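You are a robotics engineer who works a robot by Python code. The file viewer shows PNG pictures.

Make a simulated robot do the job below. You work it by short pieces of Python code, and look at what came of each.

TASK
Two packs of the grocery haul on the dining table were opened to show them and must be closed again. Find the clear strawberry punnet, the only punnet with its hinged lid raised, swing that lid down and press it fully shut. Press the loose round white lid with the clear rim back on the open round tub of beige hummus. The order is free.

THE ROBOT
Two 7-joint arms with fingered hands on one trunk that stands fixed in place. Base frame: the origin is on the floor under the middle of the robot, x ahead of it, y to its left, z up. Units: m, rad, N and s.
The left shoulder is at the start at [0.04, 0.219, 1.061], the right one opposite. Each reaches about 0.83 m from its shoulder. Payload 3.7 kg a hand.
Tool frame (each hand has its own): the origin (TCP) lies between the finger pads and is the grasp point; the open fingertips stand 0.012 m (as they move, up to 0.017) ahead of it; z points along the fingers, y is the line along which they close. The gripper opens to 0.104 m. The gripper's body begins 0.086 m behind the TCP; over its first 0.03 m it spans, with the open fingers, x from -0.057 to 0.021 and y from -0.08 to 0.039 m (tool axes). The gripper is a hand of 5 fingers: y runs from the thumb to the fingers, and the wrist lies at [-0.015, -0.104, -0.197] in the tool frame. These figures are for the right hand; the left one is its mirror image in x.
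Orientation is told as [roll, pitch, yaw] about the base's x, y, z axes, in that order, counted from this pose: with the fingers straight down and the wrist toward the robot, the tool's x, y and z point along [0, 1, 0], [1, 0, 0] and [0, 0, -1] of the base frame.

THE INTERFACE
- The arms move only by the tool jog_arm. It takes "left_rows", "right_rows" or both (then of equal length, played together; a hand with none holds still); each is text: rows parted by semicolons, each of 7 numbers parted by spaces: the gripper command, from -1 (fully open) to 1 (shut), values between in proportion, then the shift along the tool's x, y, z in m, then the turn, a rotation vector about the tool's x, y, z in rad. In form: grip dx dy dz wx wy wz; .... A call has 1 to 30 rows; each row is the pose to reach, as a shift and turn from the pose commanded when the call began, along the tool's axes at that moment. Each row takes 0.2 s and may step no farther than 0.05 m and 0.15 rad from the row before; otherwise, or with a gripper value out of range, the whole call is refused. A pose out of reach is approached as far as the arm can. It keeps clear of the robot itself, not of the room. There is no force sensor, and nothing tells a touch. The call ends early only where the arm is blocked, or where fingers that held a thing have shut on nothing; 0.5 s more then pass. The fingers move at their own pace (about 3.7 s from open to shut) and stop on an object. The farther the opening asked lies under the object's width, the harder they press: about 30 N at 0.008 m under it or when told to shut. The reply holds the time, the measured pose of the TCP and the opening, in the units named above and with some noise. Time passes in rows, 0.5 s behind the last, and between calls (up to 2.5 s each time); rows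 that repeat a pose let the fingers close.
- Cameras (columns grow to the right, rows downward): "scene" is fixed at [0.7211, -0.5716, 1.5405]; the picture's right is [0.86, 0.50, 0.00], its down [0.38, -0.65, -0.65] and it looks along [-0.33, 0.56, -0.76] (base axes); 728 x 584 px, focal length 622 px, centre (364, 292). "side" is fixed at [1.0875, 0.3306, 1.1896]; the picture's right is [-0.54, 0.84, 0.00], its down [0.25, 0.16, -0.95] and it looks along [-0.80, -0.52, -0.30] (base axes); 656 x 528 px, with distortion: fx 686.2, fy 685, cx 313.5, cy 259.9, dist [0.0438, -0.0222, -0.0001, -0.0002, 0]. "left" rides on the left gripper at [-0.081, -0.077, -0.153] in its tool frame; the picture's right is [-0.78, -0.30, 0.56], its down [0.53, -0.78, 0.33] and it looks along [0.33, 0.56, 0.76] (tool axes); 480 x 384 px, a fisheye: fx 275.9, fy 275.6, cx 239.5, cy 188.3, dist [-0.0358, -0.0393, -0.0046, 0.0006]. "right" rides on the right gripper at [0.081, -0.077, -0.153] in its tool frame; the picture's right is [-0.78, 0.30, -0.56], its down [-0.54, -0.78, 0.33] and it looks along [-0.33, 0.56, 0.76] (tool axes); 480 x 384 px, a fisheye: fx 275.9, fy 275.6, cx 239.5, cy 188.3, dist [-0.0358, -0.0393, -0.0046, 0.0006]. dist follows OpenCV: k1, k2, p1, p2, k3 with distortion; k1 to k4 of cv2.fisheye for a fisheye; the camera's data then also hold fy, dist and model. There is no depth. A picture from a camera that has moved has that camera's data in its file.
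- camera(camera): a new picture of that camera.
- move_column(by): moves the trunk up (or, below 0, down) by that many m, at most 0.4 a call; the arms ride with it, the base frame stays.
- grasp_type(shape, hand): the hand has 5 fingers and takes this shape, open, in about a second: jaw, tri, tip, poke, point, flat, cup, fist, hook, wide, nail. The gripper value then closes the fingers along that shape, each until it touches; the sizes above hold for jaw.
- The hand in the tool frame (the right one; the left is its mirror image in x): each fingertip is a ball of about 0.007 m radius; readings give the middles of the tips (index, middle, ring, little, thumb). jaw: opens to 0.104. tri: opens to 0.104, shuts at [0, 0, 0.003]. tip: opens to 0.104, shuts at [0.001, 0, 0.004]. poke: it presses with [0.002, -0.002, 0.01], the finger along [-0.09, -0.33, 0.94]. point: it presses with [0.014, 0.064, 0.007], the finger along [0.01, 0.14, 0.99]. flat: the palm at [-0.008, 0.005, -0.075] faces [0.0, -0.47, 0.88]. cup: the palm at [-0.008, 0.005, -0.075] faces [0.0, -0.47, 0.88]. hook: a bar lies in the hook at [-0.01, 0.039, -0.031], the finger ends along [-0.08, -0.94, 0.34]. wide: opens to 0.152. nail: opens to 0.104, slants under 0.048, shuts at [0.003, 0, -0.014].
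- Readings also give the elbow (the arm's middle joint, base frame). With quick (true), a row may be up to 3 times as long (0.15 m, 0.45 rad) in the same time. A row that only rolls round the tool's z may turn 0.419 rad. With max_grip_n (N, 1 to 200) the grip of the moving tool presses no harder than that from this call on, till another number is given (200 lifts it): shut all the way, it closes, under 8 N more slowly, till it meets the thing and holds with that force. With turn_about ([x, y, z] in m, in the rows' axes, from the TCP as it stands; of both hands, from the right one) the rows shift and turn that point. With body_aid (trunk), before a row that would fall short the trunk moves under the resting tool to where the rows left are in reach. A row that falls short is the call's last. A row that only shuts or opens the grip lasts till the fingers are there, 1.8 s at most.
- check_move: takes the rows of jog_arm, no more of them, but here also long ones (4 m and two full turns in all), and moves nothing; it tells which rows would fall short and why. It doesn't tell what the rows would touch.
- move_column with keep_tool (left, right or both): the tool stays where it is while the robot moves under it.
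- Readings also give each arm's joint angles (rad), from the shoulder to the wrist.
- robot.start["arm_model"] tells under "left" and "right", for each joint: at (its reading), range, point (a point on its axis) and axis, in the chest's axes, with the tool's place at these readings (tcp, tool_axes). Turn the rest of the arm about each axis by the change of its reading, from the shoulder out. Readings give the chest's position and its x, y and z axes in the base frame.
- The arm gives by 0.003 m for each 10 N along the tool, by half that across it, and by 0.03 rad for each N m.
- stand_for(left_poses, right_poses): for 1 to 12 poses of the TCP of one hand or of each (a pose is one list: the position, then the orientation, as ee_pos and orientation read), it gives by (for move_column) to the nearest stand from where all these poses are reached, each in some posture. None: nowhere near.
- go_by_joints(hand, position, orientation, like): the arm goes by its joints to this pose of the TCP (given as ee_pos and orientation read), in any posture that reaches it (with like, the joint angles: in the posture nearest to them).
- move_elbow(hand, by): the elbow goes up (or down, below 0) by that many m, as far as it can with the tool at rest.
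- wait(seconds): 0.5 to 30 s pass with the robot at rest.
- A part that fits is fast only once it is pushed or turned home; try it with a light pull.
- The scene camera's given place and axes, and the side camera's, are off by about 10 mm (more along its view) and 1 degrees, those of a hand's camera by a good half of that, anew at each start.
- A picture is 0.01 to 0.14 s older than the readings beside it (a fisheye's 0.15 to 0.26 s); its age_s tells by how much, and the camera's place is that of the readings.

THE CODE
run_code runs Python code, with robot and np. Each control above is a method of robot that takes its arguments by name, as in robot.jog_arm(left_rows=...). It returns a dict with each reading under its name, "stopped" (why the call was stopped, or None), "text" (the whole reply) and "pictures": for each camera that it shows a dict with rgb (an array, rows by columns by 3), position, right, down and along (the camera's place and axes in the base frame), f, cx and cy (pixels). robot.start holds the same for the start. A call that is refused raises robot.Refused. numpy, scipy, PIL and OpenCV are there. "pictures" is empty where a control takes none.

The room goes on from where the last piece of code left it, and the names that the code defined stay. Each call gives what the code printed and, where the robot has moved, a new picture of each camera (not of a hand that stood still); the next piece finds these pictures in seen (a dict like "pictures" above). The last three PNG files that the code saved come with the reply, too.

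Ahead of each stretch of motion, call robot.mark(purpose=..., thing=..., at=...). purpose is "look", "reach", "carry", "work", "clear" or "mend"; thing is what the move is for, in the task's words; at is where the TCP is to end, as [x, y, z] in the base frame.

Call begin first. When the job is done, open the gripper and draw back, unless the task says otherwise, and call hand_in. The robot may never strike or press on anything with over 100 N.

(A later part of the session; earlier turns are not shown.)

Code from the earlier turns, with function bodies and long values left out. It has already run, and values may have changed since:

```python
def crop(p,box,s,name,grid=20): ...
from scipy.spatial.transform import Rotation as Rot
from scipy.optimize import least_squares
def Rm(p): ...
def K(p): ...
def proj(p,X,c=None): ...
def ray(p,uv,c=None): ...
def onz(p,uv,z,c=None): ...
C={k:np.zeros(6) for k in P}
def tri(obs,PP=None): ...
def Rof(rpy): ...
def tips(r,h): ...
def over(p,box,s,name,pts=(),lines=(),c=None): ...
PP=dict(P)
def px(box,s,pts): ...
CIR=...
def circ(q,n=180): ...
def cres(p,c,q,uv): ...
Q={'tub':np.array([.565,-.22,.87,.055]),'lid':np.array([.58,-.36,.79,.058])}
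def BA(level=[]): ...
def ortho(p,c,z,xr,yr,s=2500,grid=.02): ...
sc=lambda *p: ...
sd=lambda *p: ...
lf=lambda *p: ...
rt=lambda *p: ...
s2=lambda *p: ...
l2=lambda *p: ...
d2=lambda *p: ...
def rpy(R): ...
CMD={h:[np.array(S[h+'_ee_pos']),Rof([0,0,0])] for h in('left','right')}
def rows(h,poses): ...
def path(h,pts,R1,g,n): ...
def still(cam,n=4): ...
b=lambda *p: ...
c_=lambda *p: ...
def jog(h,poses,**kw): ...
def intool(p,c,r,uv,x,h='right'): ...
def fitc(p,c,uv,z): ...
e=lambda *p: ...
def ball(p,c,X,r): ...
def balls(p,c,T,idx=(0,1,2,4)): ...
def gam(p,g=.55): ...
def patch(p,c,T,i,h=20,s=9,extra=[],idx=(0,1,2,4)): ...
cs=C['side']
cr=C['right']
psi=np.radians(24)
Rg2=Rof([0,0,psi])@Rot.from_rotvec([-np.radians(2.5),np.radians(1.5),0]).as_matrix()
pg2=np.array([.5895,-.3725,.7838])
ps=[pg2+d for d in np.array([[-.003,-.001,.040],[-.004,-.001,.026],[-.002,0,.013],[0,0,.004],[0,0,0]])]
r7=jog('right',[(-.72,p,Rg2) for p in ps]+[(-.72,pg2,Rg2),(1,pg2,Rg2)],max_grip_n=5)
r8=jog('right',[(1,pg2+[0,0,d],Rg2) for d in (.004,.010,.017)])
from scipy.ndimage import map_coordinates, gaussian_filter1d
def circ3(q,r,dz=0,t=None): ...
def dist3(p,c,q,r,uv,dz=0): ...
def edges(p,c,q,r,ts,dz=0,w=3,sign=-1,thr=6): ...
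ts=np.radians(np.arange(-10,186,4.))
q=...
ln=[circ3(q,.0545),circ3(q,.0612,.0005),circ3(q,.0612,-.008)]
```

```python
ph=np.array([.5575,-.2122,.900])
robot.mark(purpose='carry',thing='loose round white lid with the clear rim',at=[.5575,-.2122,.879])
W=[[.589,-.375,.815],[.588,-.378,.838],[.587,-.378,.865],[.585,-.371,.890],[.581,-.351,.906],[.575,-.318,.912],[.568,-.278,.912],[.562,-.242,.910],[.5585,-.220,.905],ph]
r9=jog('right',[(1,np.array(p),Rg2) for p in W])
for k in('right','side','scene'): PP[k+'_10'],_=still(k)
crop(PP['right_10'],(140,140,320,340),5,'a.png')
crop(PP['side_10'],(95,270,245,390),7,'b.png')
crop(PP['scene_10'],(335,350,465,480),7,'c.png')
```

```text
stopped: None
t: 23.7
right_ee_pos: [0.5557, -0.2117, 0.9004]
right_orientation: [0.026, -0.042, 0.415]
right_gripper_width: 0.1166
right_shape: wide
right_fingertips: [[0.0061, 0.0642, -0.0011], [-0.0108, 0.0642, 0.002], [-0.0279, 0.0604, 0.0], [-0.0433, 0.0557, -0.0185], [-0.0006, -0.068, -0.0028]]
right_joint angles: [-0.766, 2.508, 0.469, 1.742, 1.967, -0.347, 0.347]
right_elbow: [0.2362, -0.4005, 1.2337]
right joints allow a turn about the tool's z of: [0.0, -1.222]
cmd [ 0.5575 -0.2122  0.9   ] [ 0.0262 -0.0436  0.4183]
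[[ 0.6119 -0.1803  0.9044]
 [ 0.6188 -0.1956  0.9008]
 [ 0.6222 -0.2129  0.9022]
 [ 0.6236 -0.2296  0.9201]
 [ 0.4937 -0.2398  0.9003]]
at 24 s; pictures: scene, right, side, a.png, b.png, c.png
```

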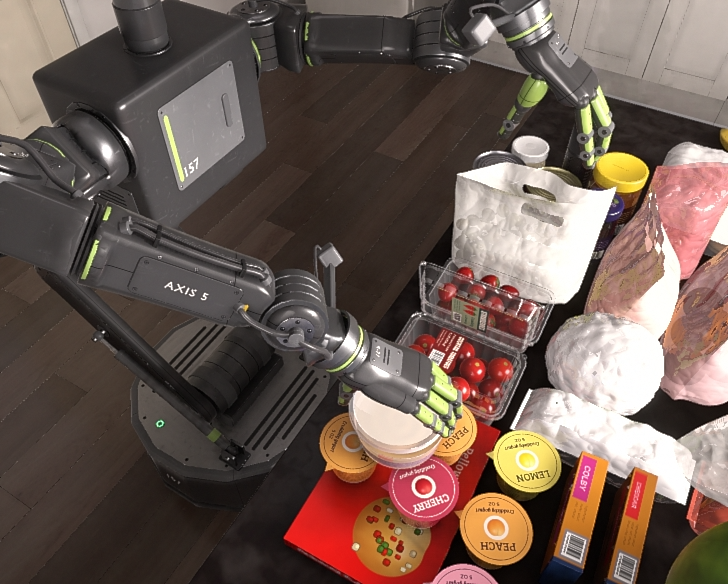

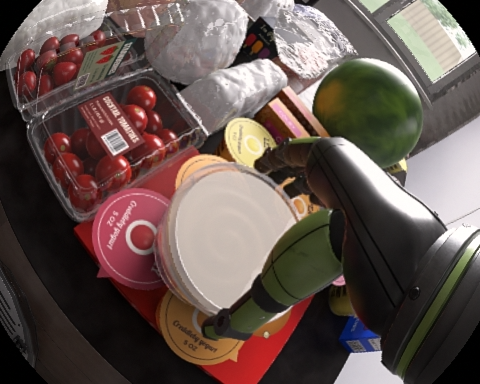

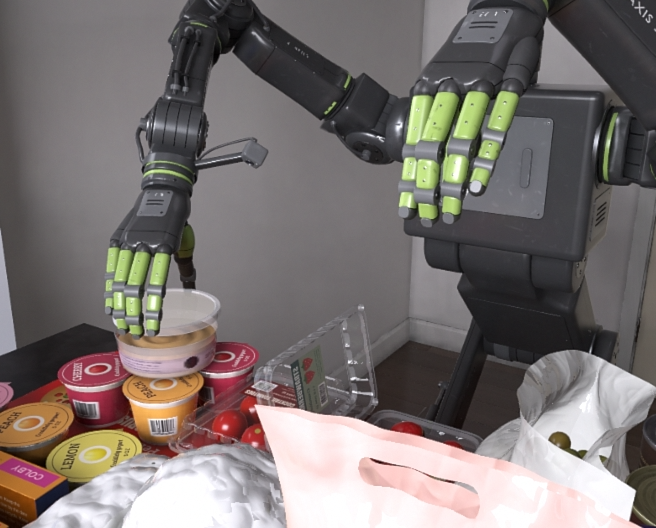

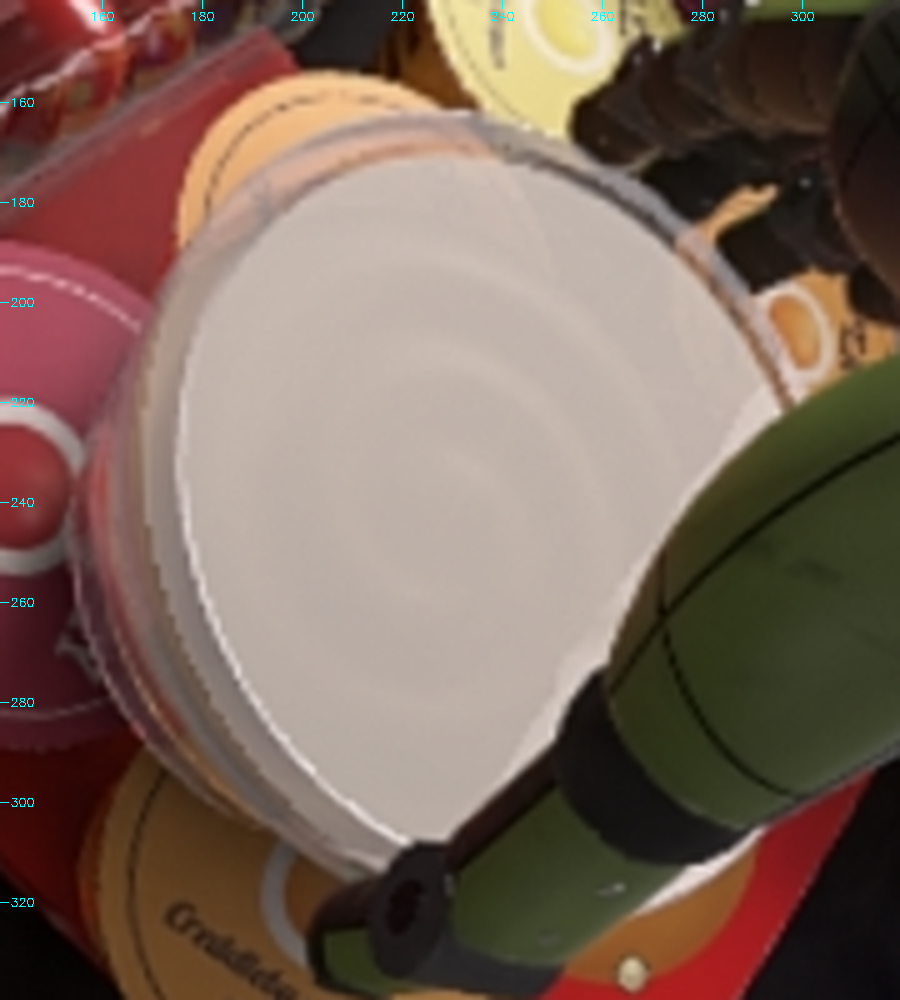

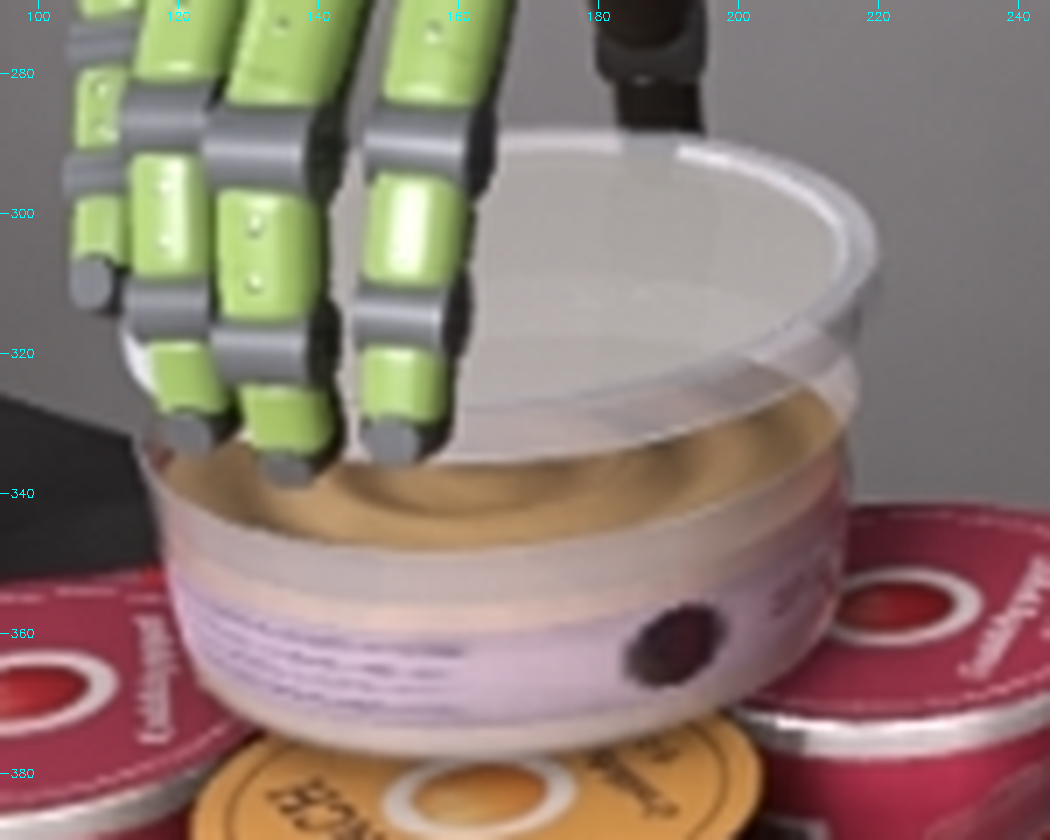

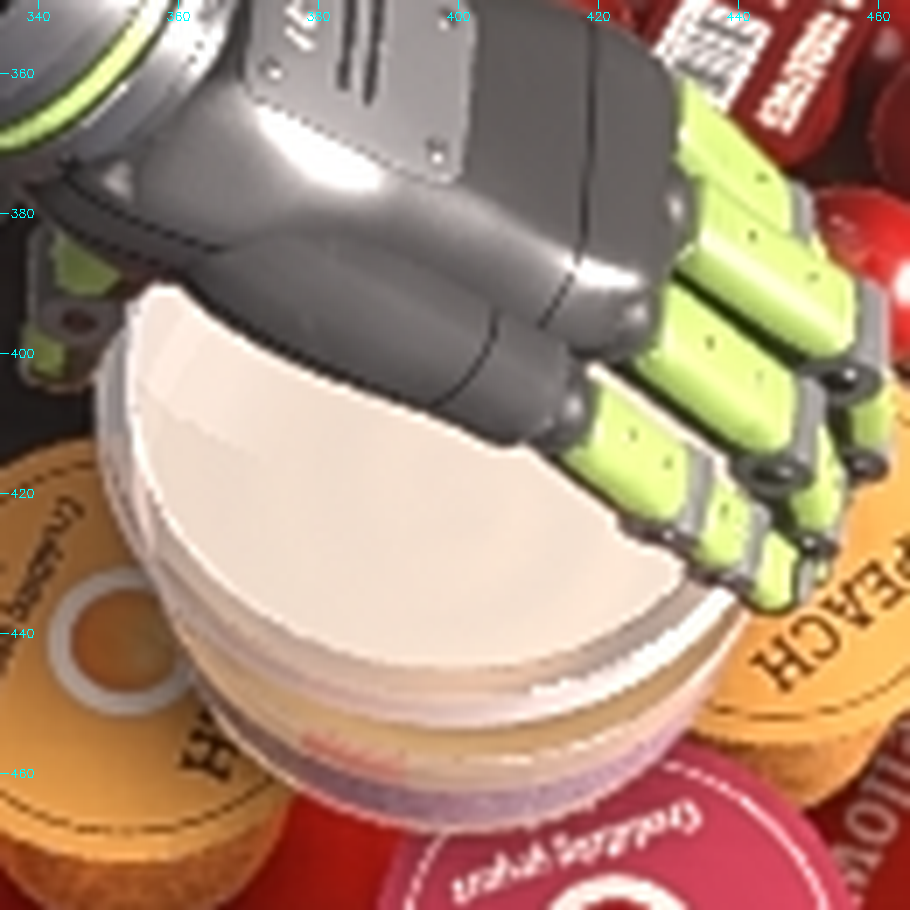

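```python
cc=C['scene']
R_=lambda *p:px((140,140),5,p); D_=lambda *p:px((95,270),7,p); S_=lambda *p:px((335,350),7,p)
obs=[('right_10',cr,'w',R_((176,460),(196,335),(250,238),(340,175),(440,155),(540,172),(630,222),(705,290),(775,390),(200,610),(255,718),(325,790),(400,843))),
('scene_10',cc,'w',S_((130,380),(140,310),(150,490),(210,578),(300,640),(410,667),(520,661),(610,627),(672,582))),
('side_10',cs,'t',D_((520,133),(600,129),(750,141),(820,170),(868,215),(879,250))),
('side_10',cs,'b',D_((480,463),(580,455),(680,432),(770,396),(125,355),(150,398))),
('scene_10',cc,'b',S_((420,727),(520,724),(620,692),(700,635),(300,698))),
('scene_10',cc,'t',S_((97,400),(108,335))),
('right_10',cr,'t',R_((340,124),(440,109),(520,117),(630,177),(700,236)))]
def lidres(x,obs):
    q=x[:5]; rw,ro,dt,db=x[5:]
    r=[dist3(PP[k],c,q,*{'w':(rw,uv,0),'t':(ro,uv,dt),'b':(ro,uv,db)}[ty])/(.8 if 'right' in k else .5) for k,c,ty,uv in obs]
    return np.concatenate(r+[[(rw-.0548)/.0007,(ro-.0612)/.0007,(dt-.0005)/.001,(db+.008)/.0015]])
s=least_squares(lidres,[.556,-.215,.905,0,0,.0545,.0612,.0005,-.008],args=(obs,),x_scale=.01,loss='soft_l1')
x=s.x; print(x,np.std(s.fun),np.sqrt(np.diag(np.linalg.inv(s.jac.T@s.jac))),Q['tub'])
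s2_=least_squares(lidres,x,args=([o for o in obs if 'right' not in o[0]],),x_scale=.01,loss='soft_l1'); print(s2_.x)
st=least_squares(lambda q:np.concatenate([cres(PP[k],C[k],q,CIR['tub'][k]) for k in('scene','side')]),Q['tub'],x_scale=.01); print('tub from fixed cams',st.x)
ln=[circ3(x,x[5]),circ3(x,x[6],x[7]),circ3(x,x[6],x[8]),circ(Q['tub'])]
over(PP['right_10'],(140,140,320,340),5,'a.png',lines=ln,c=cr)
over(PP['side_10'],(95,270,245,390),7,'b.png',lines=ln,c=cs)
over(PP['scene_10'],(335,350,465,480),7,'c.png',lines=ln,c=cc);
```

```text
[ 0.5549 -0.2155  0.9062 -0.0028  0.0101  0.0544  0.0609  0.0009 -0.0093] 1.0221522064362032 [0.0003 0.0002 0.0004 0.0087 0.0061 0.0002 0.0003 0.0006 0.0008] [ 0.558  -0.2151  0.8817  0.0586]
[ 0.5544 -0.216   0.9061 -0.0077  0.0144  0.0545  0.0607  0.0003 -0.0094]
tub from fixed cams [ 0.5581 -0.2149  0.8816  0.0583]
at 24 s; pictures: a.png, b.png, c.png
```

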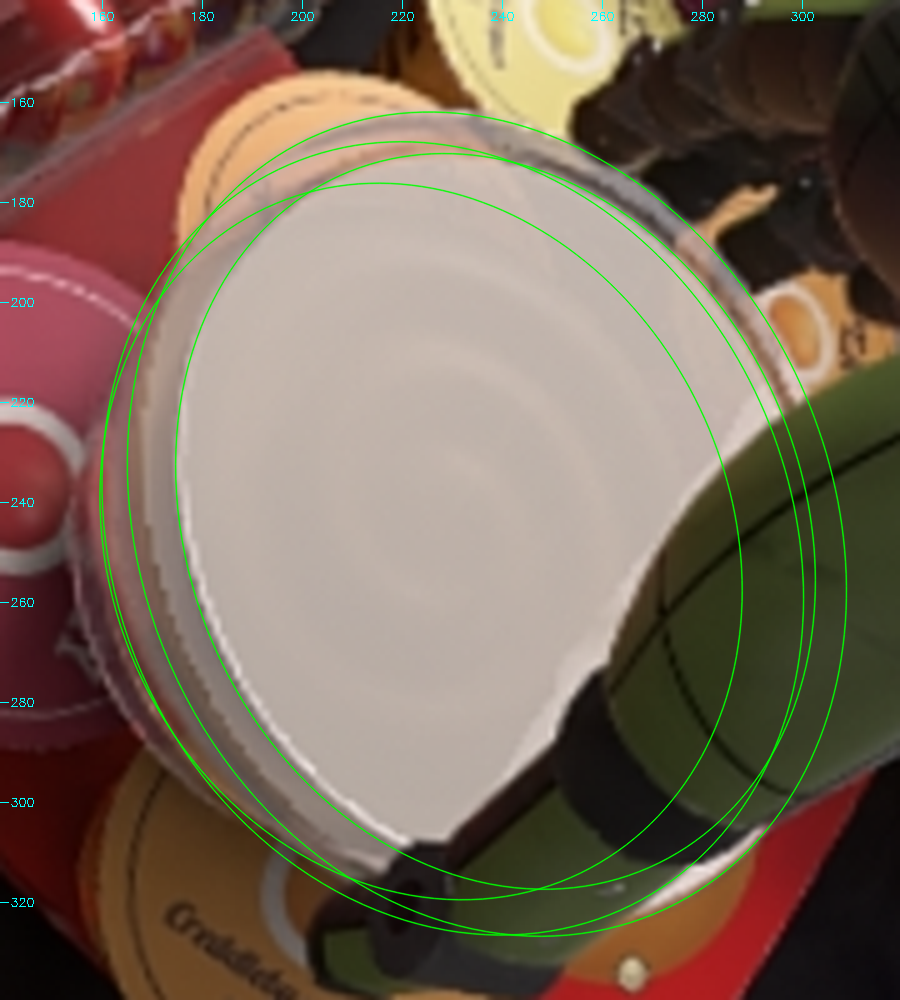

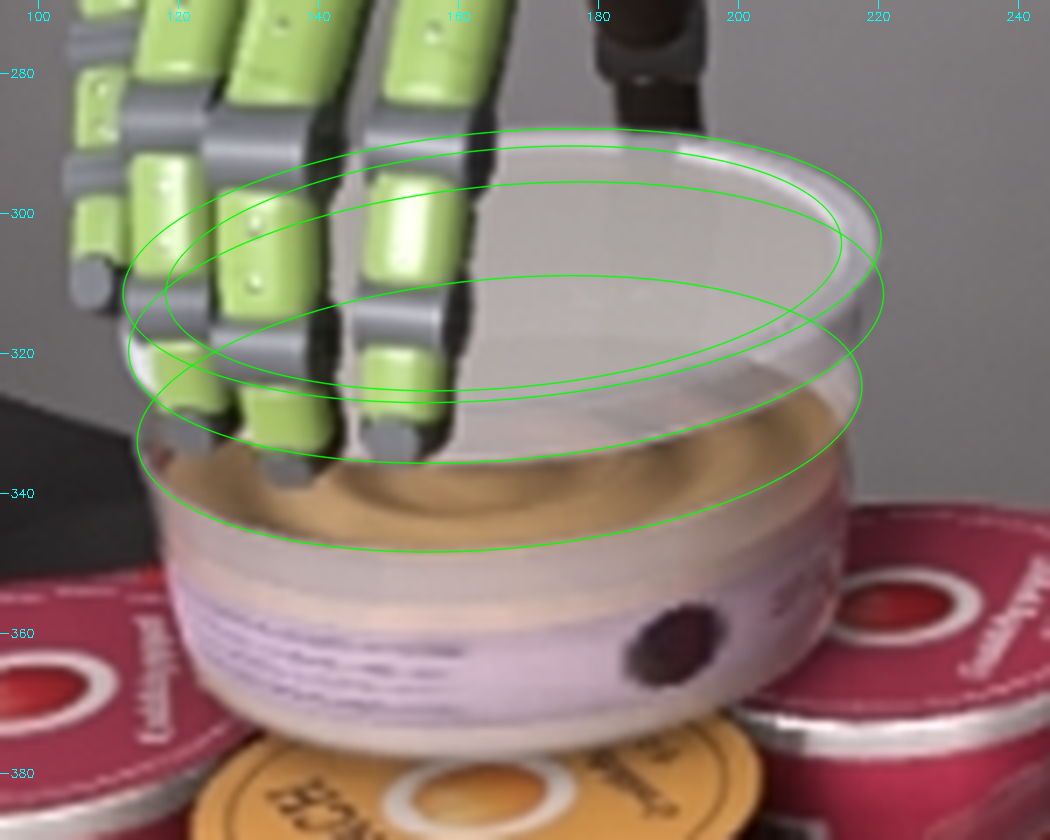

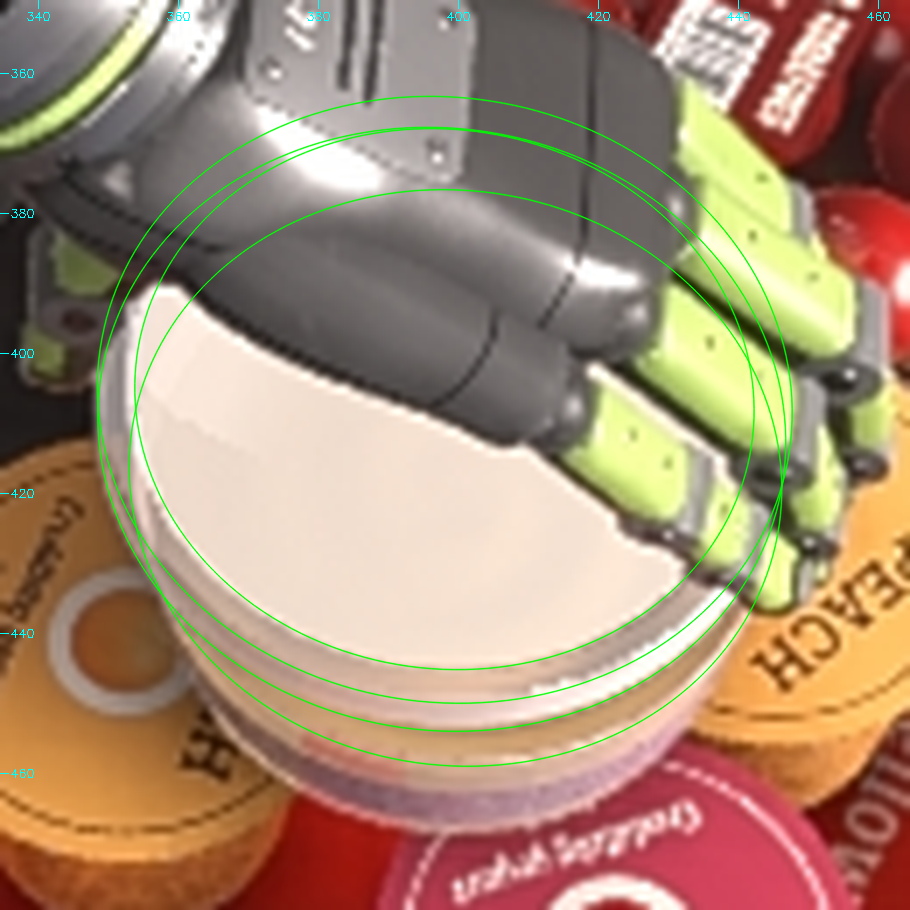

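```python
Rg3=Rot.from_rotvec([.003,-.007,0]).as_matrix()@Rg2
pc=ph+[.0032,.0006,0]
robot.mark(purpose='carry',thing='loose round white lid with the clear rim',at=[pc[0],pc[1],.878])
r10=jog('right',[(1,pc+[0,0,-.005],Rg3),(1,pc+[0,0,-.010],Rg3),(1,pc+[0,0,-.014],Rg3)])
for k in('right','side','scene'): PP[k+'_11'],_=still(k)
q=np.r_[Q['tub'][:2],.8922,0,0]
ln=[circ3(q,x[5]),circ3(q,x[6],x[8])]
over(PP['right_11'],(140,140,320,340),5,'a.png',lines=ln,c=cr)
over(PP['side_11'],(95,270,245,390),7,'b.png',lines=ln,c=cs)
over(PP['scene_11'],(335,350,465,480),7,'c.png',lines=ln,c=cc);
def autofit(sfx,q,sets):
    q=np.array(q,float)
    for it in range(3):
        E=[(k+sfx,C[k],r,dz,edges(PP[k+sfx],C[k],q,r,np.radians(np.arange(a,b,3.)),dz,w=2.2,sign=sg,thr=4)) for k,r,dz,a,b,sg in sets]
        s=least_squares(lambda q:np.concatenate([dist3(PP[k],c,q,r,uv,dz)/(1. if 'right' in k else .5) for k,c,r,dz,uv in E if len(uv)]+[q[3:]/.05]),q,loss='soft_l1',x_scale=.01); q=s.x
    print(sfx,q,np.std(s.fun),[len(e[-1]) for e in E]); return q
sets=[('right',.0544,0,-5,185,-1),('scene',.0544,0,205,340,-1),('side',.0605,.0005,150,195,-1),('side',.0605,.0005,222,240,-1),('side',.0609,-.0093,55,95,-1)]
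q10=autofit('_10',x[:5],sets); q11=autofit('_11',q,sets)
```

```text
stopped: None
t: 24.6
right_ee_pos: [0.5596, -0.2118, 0.8847]
right_orientation: [0.028, -0.048, 0.418]
right_gripper_width: 0.1166
right_shape: wide
right_fingertips: [[0.0061, 0.0642, -0.0011], [-0.0108, 0.0642, 0.002], [-0.0278, 0.0606, -0.0011], [-0.0433, 0.0557, -0.0185], [-0.0006, -0.068, -0.0028]]
right_joint angles: [-0.822, 2.487, 0.501, 1.737, 1.859, -0.337, 0.421]
right_elbow: [0.2399, -0.4045, 1.2238]
right joints allow a turn about the tool's z of: [0.0, -1.047]
cmd [ 0.5607 -0.2116  0.886 ] [ 0.0261 -0.0512  0.4183]
[[ 0.6157 -0.1802  0.889 ]
 [ 0.6227 -0.1955  0.8855]
 [ 0.6262 -0.2127  0.8879]
 [ 0.6275 -0.2296  0.9046]
 [ 0.4977 -0.24    0.8842]]
_10 [ 0.5549 -0.216   0.906  -0.0157  0.0033] 0.9194851538829125 [64, 45, 15, 4, 14]
_11 [ 0.5575 -0.2158  0.89   -0.0175 -0.0013] 0.7800058060053409 [64, 45, 15, 4, 14]
at 25 s; pictures: scene, right, side, a.png, b.png, c.png
```

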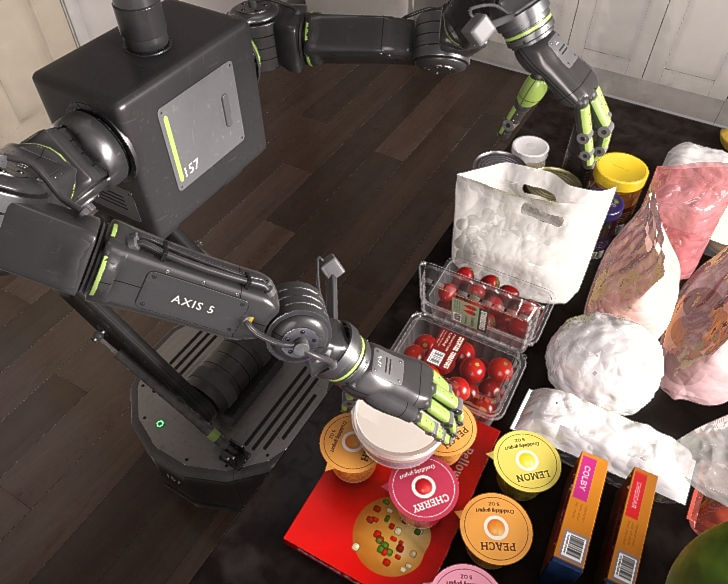

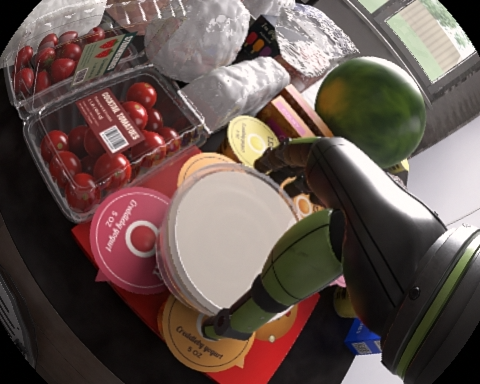

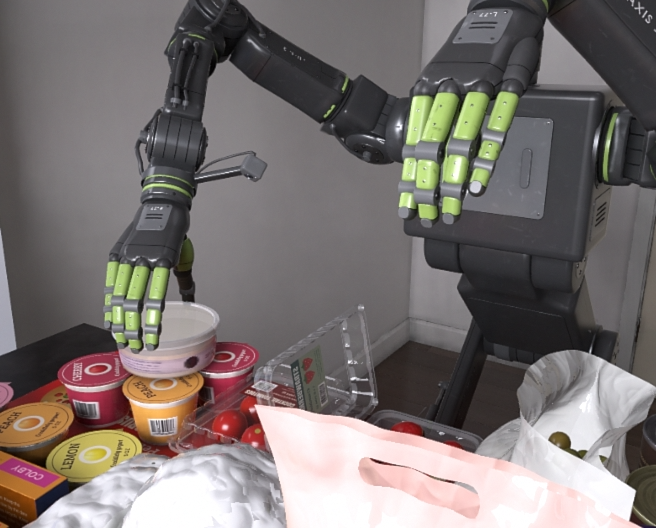

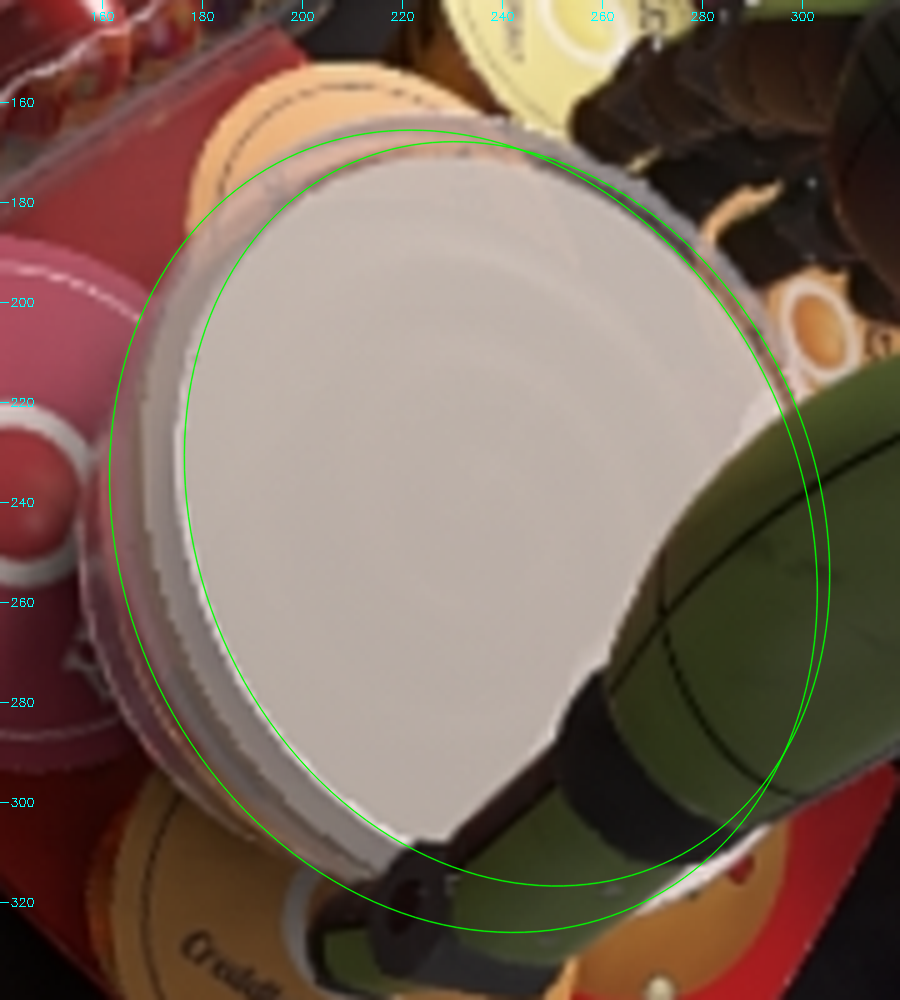

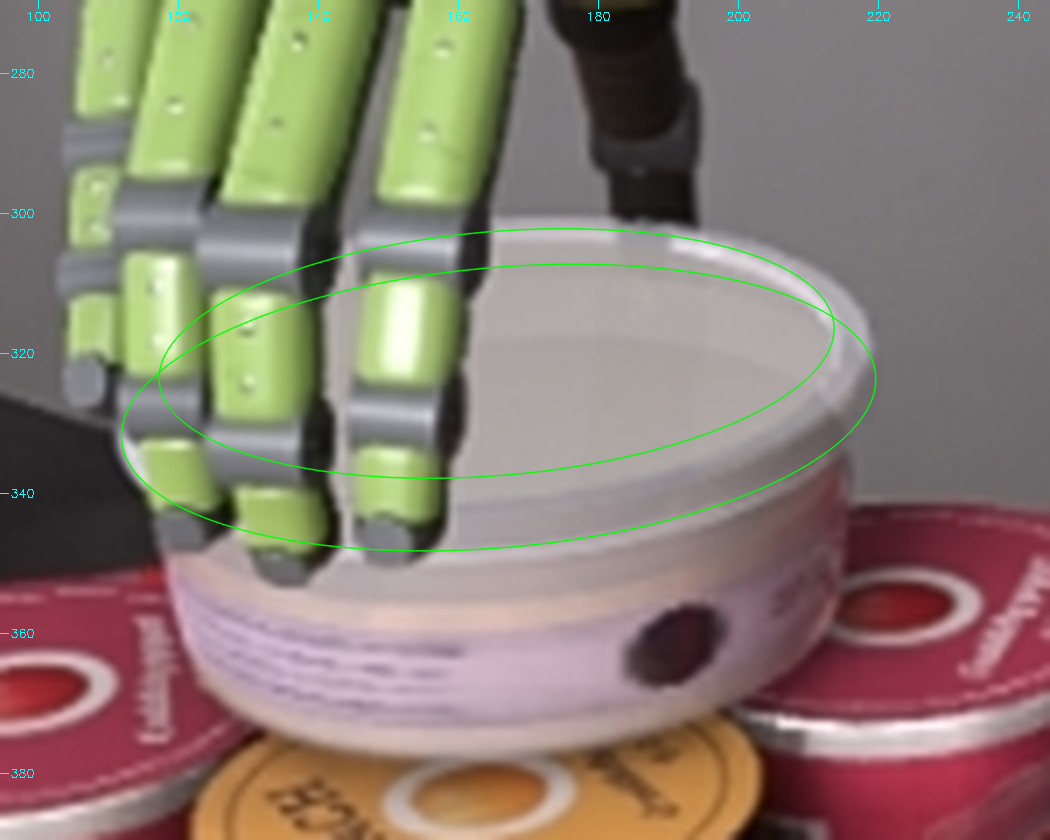

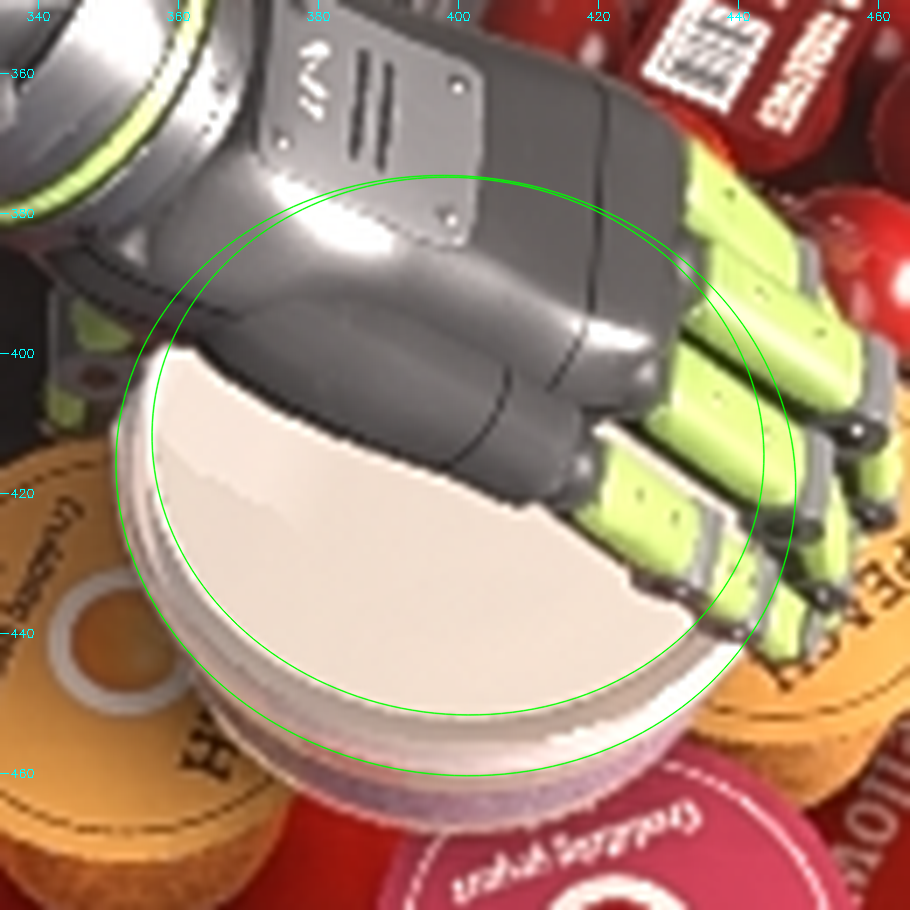

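```python
pc2=pc+[.0004,.0006,0]
robot.mark(purpose='carry',thing='loose round white lid with the clear rim',at=[pc2[0],pc2[1],.878])
r11=jog('right',[(1,np.r_[pc2[:2],z],Rg3) for z in (.883,.880,.878)])
for k in('right','side','scene'): PP[k+'_12'],_=still(k)
q12=autofit('_12',q11+[0,0,r11['right_ee_pos'][2]-.8847,0,0],sets)
crop(PP['right_12'],(140,140,320,340),5,'a.png')
crop(PP['side_12'],(95,270,245,390),7,'b.png')
crop(PP['scene_12'],(335,350,465,480),7,'c.png')
```

```text
stopped: None
t: 25.6
right_ee_pos: [0.561, -0.2104, 0.8774]
right_orientation: [0.029, -0.054, 0.415]
right_gripper_width: 0.1172
right_shape: wide
right_fingertips: [[0.0061, 0.0642, -0.0011], [-0.0108, 0.0642, 0.002], [-0.0278, 0.0606, -0.0011], [-0.0433, 0.0557, -0.0185], [0.0002, -0.0692, -0.0035]]
right_joint angles: [-0.878, 2.447, 0.569, 1.731, 1.745, -0.37, 0.489]
right_elbow: [0.2409, -0.413, 1.2067]
right joints allow a turn about the tool's z of: [0.0, 0.0]
cmd [ 0.5611 -0.211   0.878 ] [ 0.0261 -0.0512  0.4183]
[[ 0.6172 -0.179   0.8821]
 [ 0.6241 -0.1943  0.8786]
 [ 0.6276 -0.2115  0.881 ]
 [ 0.6287 -0.2284  0.8976]
 [ 0.4976 -0.2382  0.8772]]
_12 [ 0.5586 -0.2152  0.8844  0.0082 -0.0065] 0.6794950404039728 [64, 45, 15, 4, 14]
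at 26 s; pictures: scene, right, side, a.png, b.png, c.png
```

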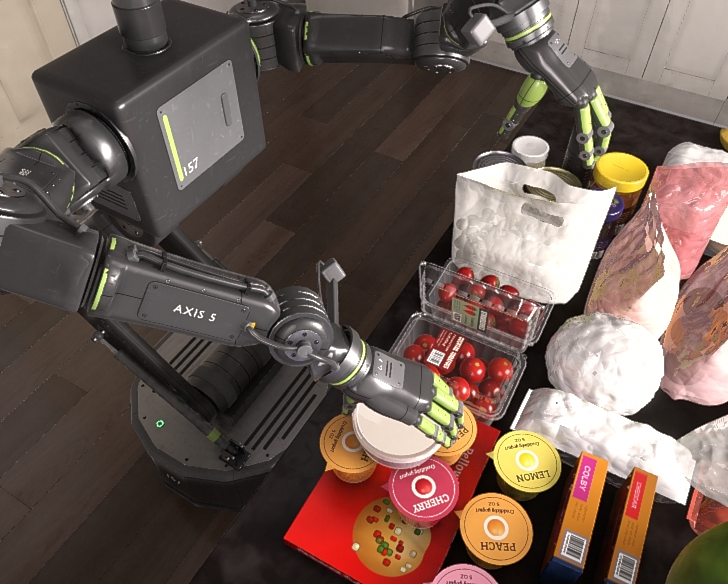

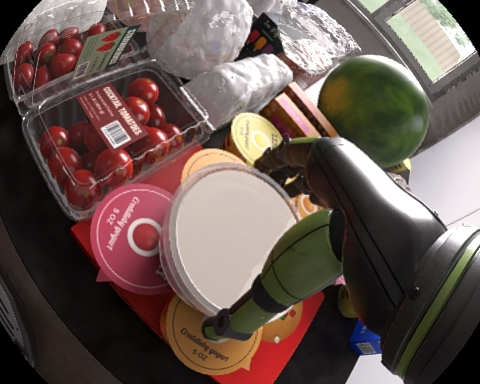

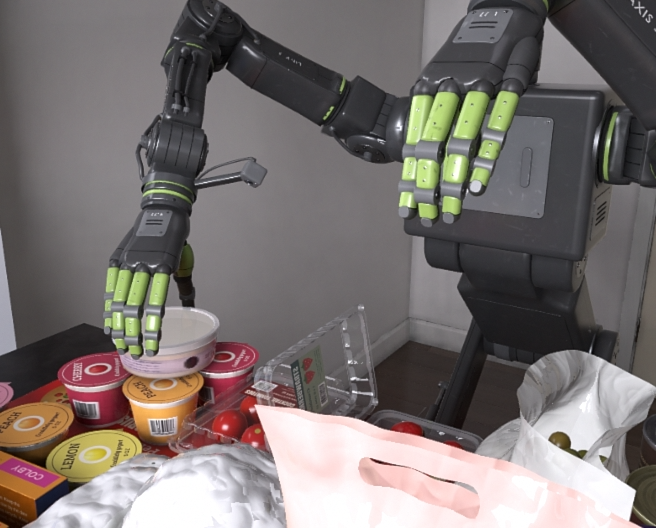

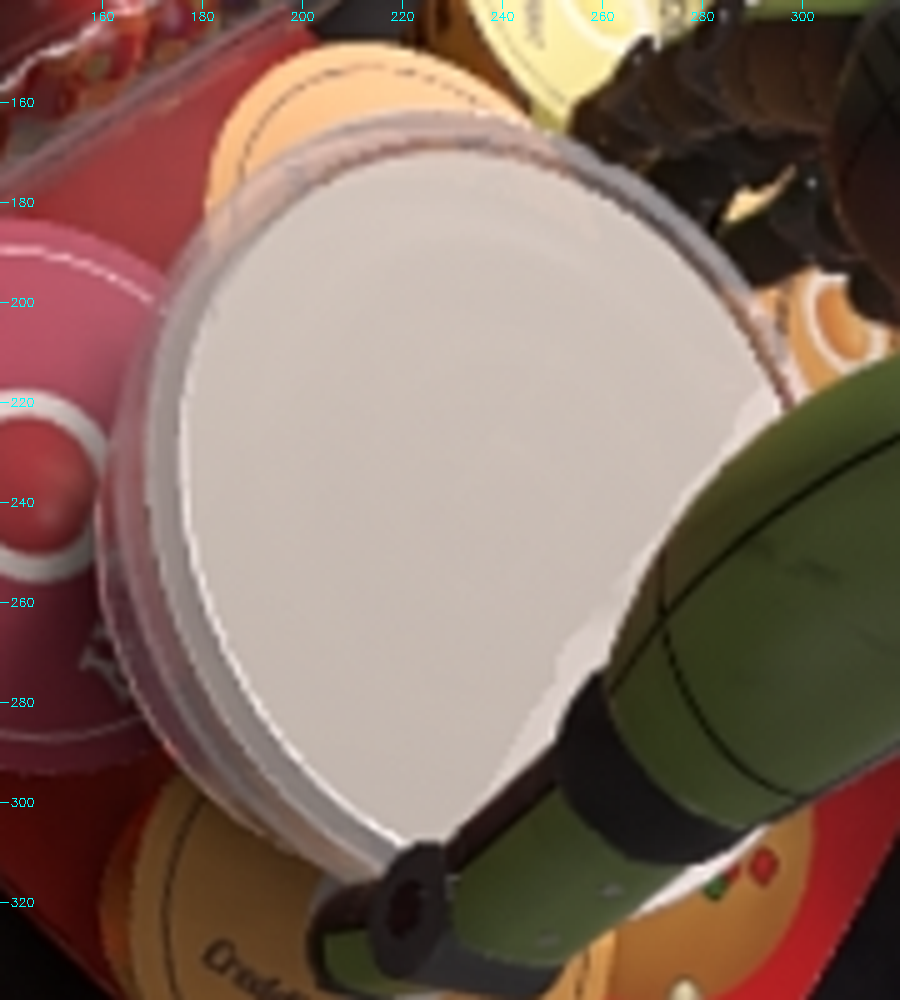

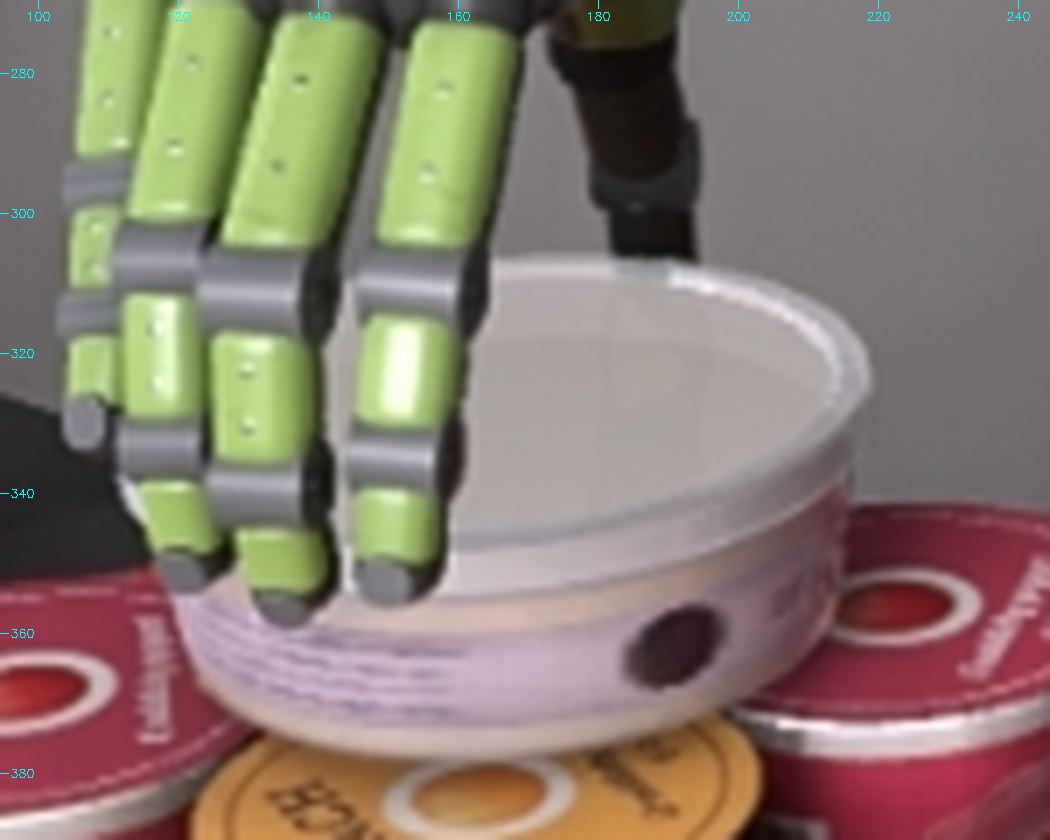

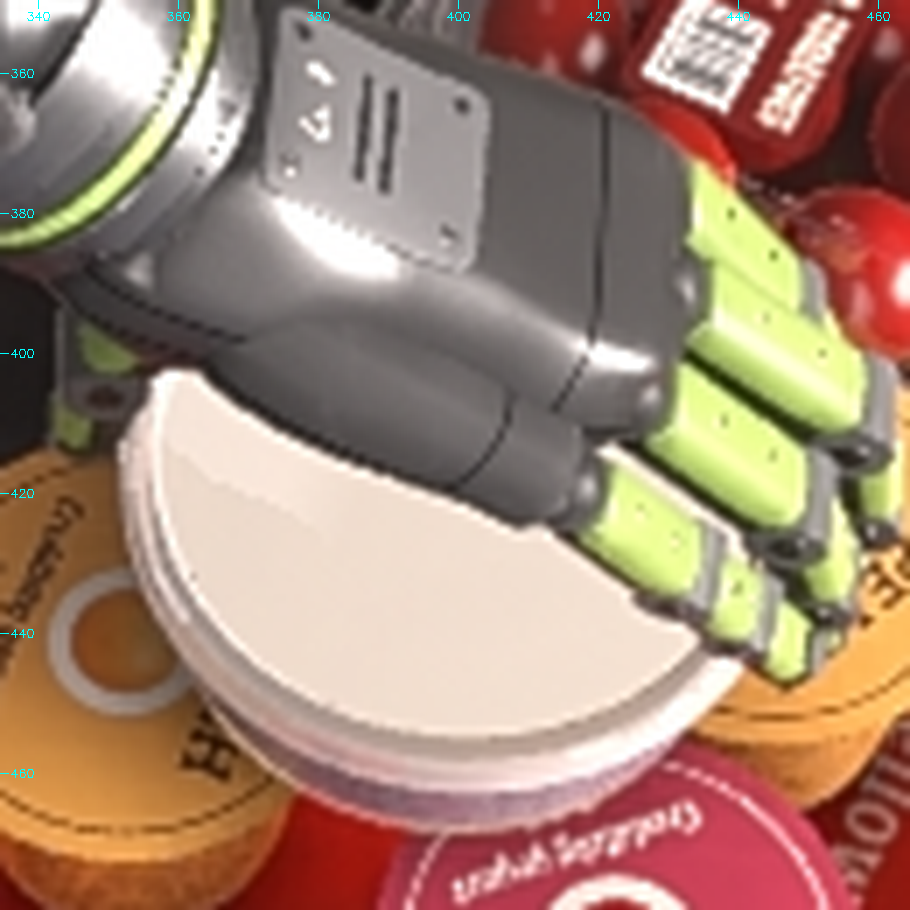

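```python
Rp=Rof([.03,-.032,psi-.10])
pp=np.array([.5592,-.2132,.906])
robot.mark(purpose='work',thing='round white lid on the tub of hummus',at=[pp[0],pp[1],.883])
p0=CMD['right'][0]
seq=[(-.76,p0,Rg3),(-.76,p0+[0,0,.008],Rg3),(-.76,p0+[-.0005,-.0005,.020],Rof([.028,-.045,psi-.03])),(.21,p0+[-.0012,-.0015,.028],Rof([.029,-.038,psi-.07])),(.21,pp,Rp)]
print(robot.check_move(right_rows=rows('right',seq+[(.21,pp-[0,0,.03],Rp)]))['text'])
r12=jog('right',seq,max_grip_n=200)
```

```text
every row is in reach
right fingertips at the last pose, as now bent (base frame): [[0.618, -0.188, 0.878], [0.624, -0.204, 0.874], [0.626, -0.221, 0.877], [0.626, -0.237, 0.894], [0.494, -0.235, 0.875]]
stopped: None
t: 27.7
right_ee_pos: [0.559, -0.2132, 0.9058]
right_orientation: [0.029, -0.032, 0.315]
right_gripper_width: 0.0911
right_shape: wide
right_fingertips: [[0.006, 0.0501, 0.0036], [-0.0123, 0.0476, 0.0039], [-0.0276, 0.0457, -0.0004], [-0.0434, 0.0488, -0.0148], [0.0004, -0.0581, 0.0025]]
right_joint angles: [-0.84, 2.423, 0.639, 1.751, 1.669, -0.518, 0.644]
right_elbow: [0.2347, -0.4188, 1.2151]
right joints allow a turn about the tool's z of: [1.047, -1.222]
cmd [ 0.5592 -0.2132  0.906 ] [ 0.03   -0.032   0.3189]
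[[ 0.6048 -0.1919  0.904 ]
 [ 0.6081 -0.21    0.9031]
 [ 0.611  -0.2253  0.9069]
 [ 0.6185 -0.2399  0.9209]
 [ 0.5037 -0.2307  0.9015]]
at 28 s; pictures: scene, right, side
```

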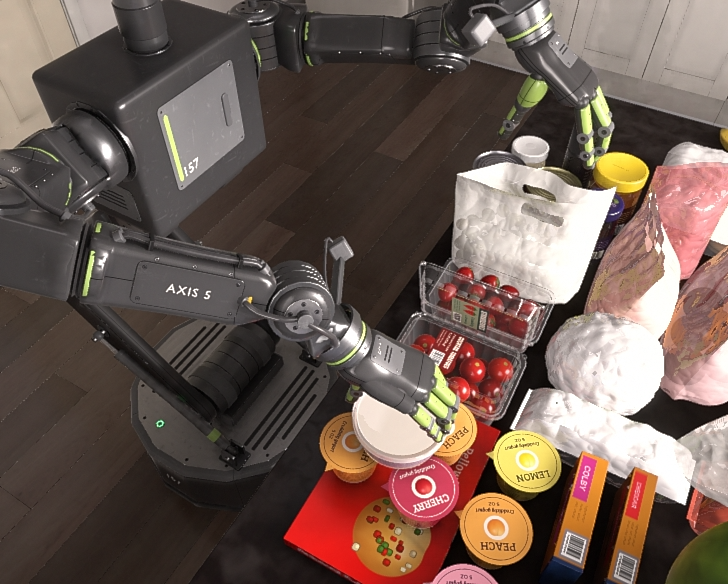

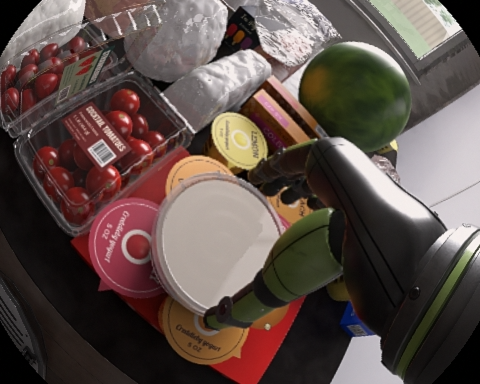

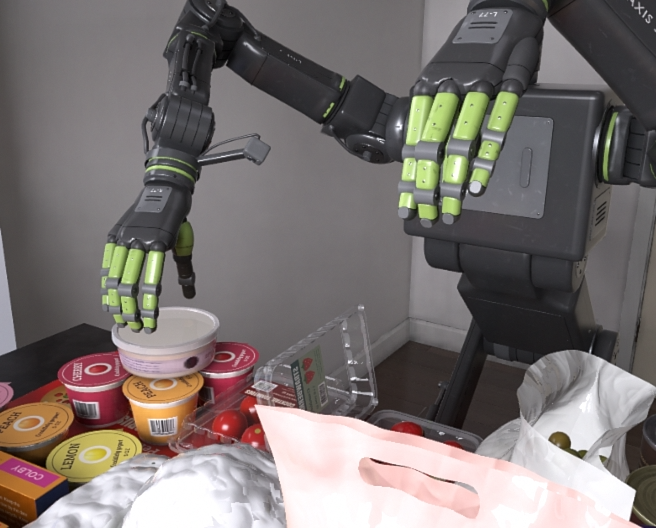

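```python
print(robot.check_move(right_rows='0.21 0 0 0 0 0 0')['text'])
for k in('right','side','scene'): PP[k+'_13'],_=still(k)
q13=autofit('_13',q12,[('right',.0544,0,45,170,-1)]+sets[1:])
robot.mark(purpose='work',thing='round white lid on the tub of hummus',at=[pp[0],pp[1],.883])
r13=jog('right',[(.21,np.r_[pp[:2],z],Rp) for z in (.902,.898,.895,.892,.889,.886,.883)])
for k in('right','side','scene'): PP[k+'_14'],_=still(k)
q14=autofit('_14',q13,[('right',.0544,0,45,170,-1)]+sets[1:])
crop(PP['side_13'],(95,270,245,390),7,'a.png')
crop(PP['side_14'],(95,270,245,390),7,'b.png')
```

```text
every row is in reach
right fingertips at the last pose, as now bent (base frame): [[0.591, -0.196, 0.902], [0.597, -0.212, 0.901], [0.604, -0.227, 0.905], [0.61, -0.241, 0.917], [0.523, -0.225, 0.899]]
_13 [ 0.5585 -0.2147  0.8842  0.0168 -0.0112] 0.782449459755965 [42, 45, 15, 3, 14]
stopped: None
t: 30.2
right_ee_pos: [0.5592, -0.2105, 0.8941]
right_orientation: [0.029, -0.025, 0.318]
right_gripper_width: 0.0617
right_shape: wide
right_fingertips: [[0.0067, 0.0365, 0.0041], [-0.0105, 0.037, 0.0042], [-0.0265, 0.0374, 0.0003], [-0.0417, 0.0396, -0.0118], [-0.0011, -0.0391, 0.0029]]
right_joint angles: [-0.871, 2.44, 0.634, 1.733, 1.667, -0.497, 0.648]
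right_elbow: [0.2403, -0.414, 1.2099]
right joints allow a turn about the tool's z of: [1.047, 0.0]
cmd [ 0.5592 -0.2132  0.883 ] [ 0.03   -0.032   0.3189]
[[ 0.5918 -0.1926  0.8911]
 [ 0.5977 -0.2088  0.8905]
 [ 0.603  -0.224   0.894 ]
 [ 0.6097 -0.2381  0.9057]
 [ 0.5225 -0.2237  0.8902]]
_14 [ 0.558  -0.2151  0.8832  0.0092 -0.026 ] 0.7326136529523325 [42, 45, 15, 4, 14]
at 30 s; pictures: scene, right, side, a.png, b.png
```

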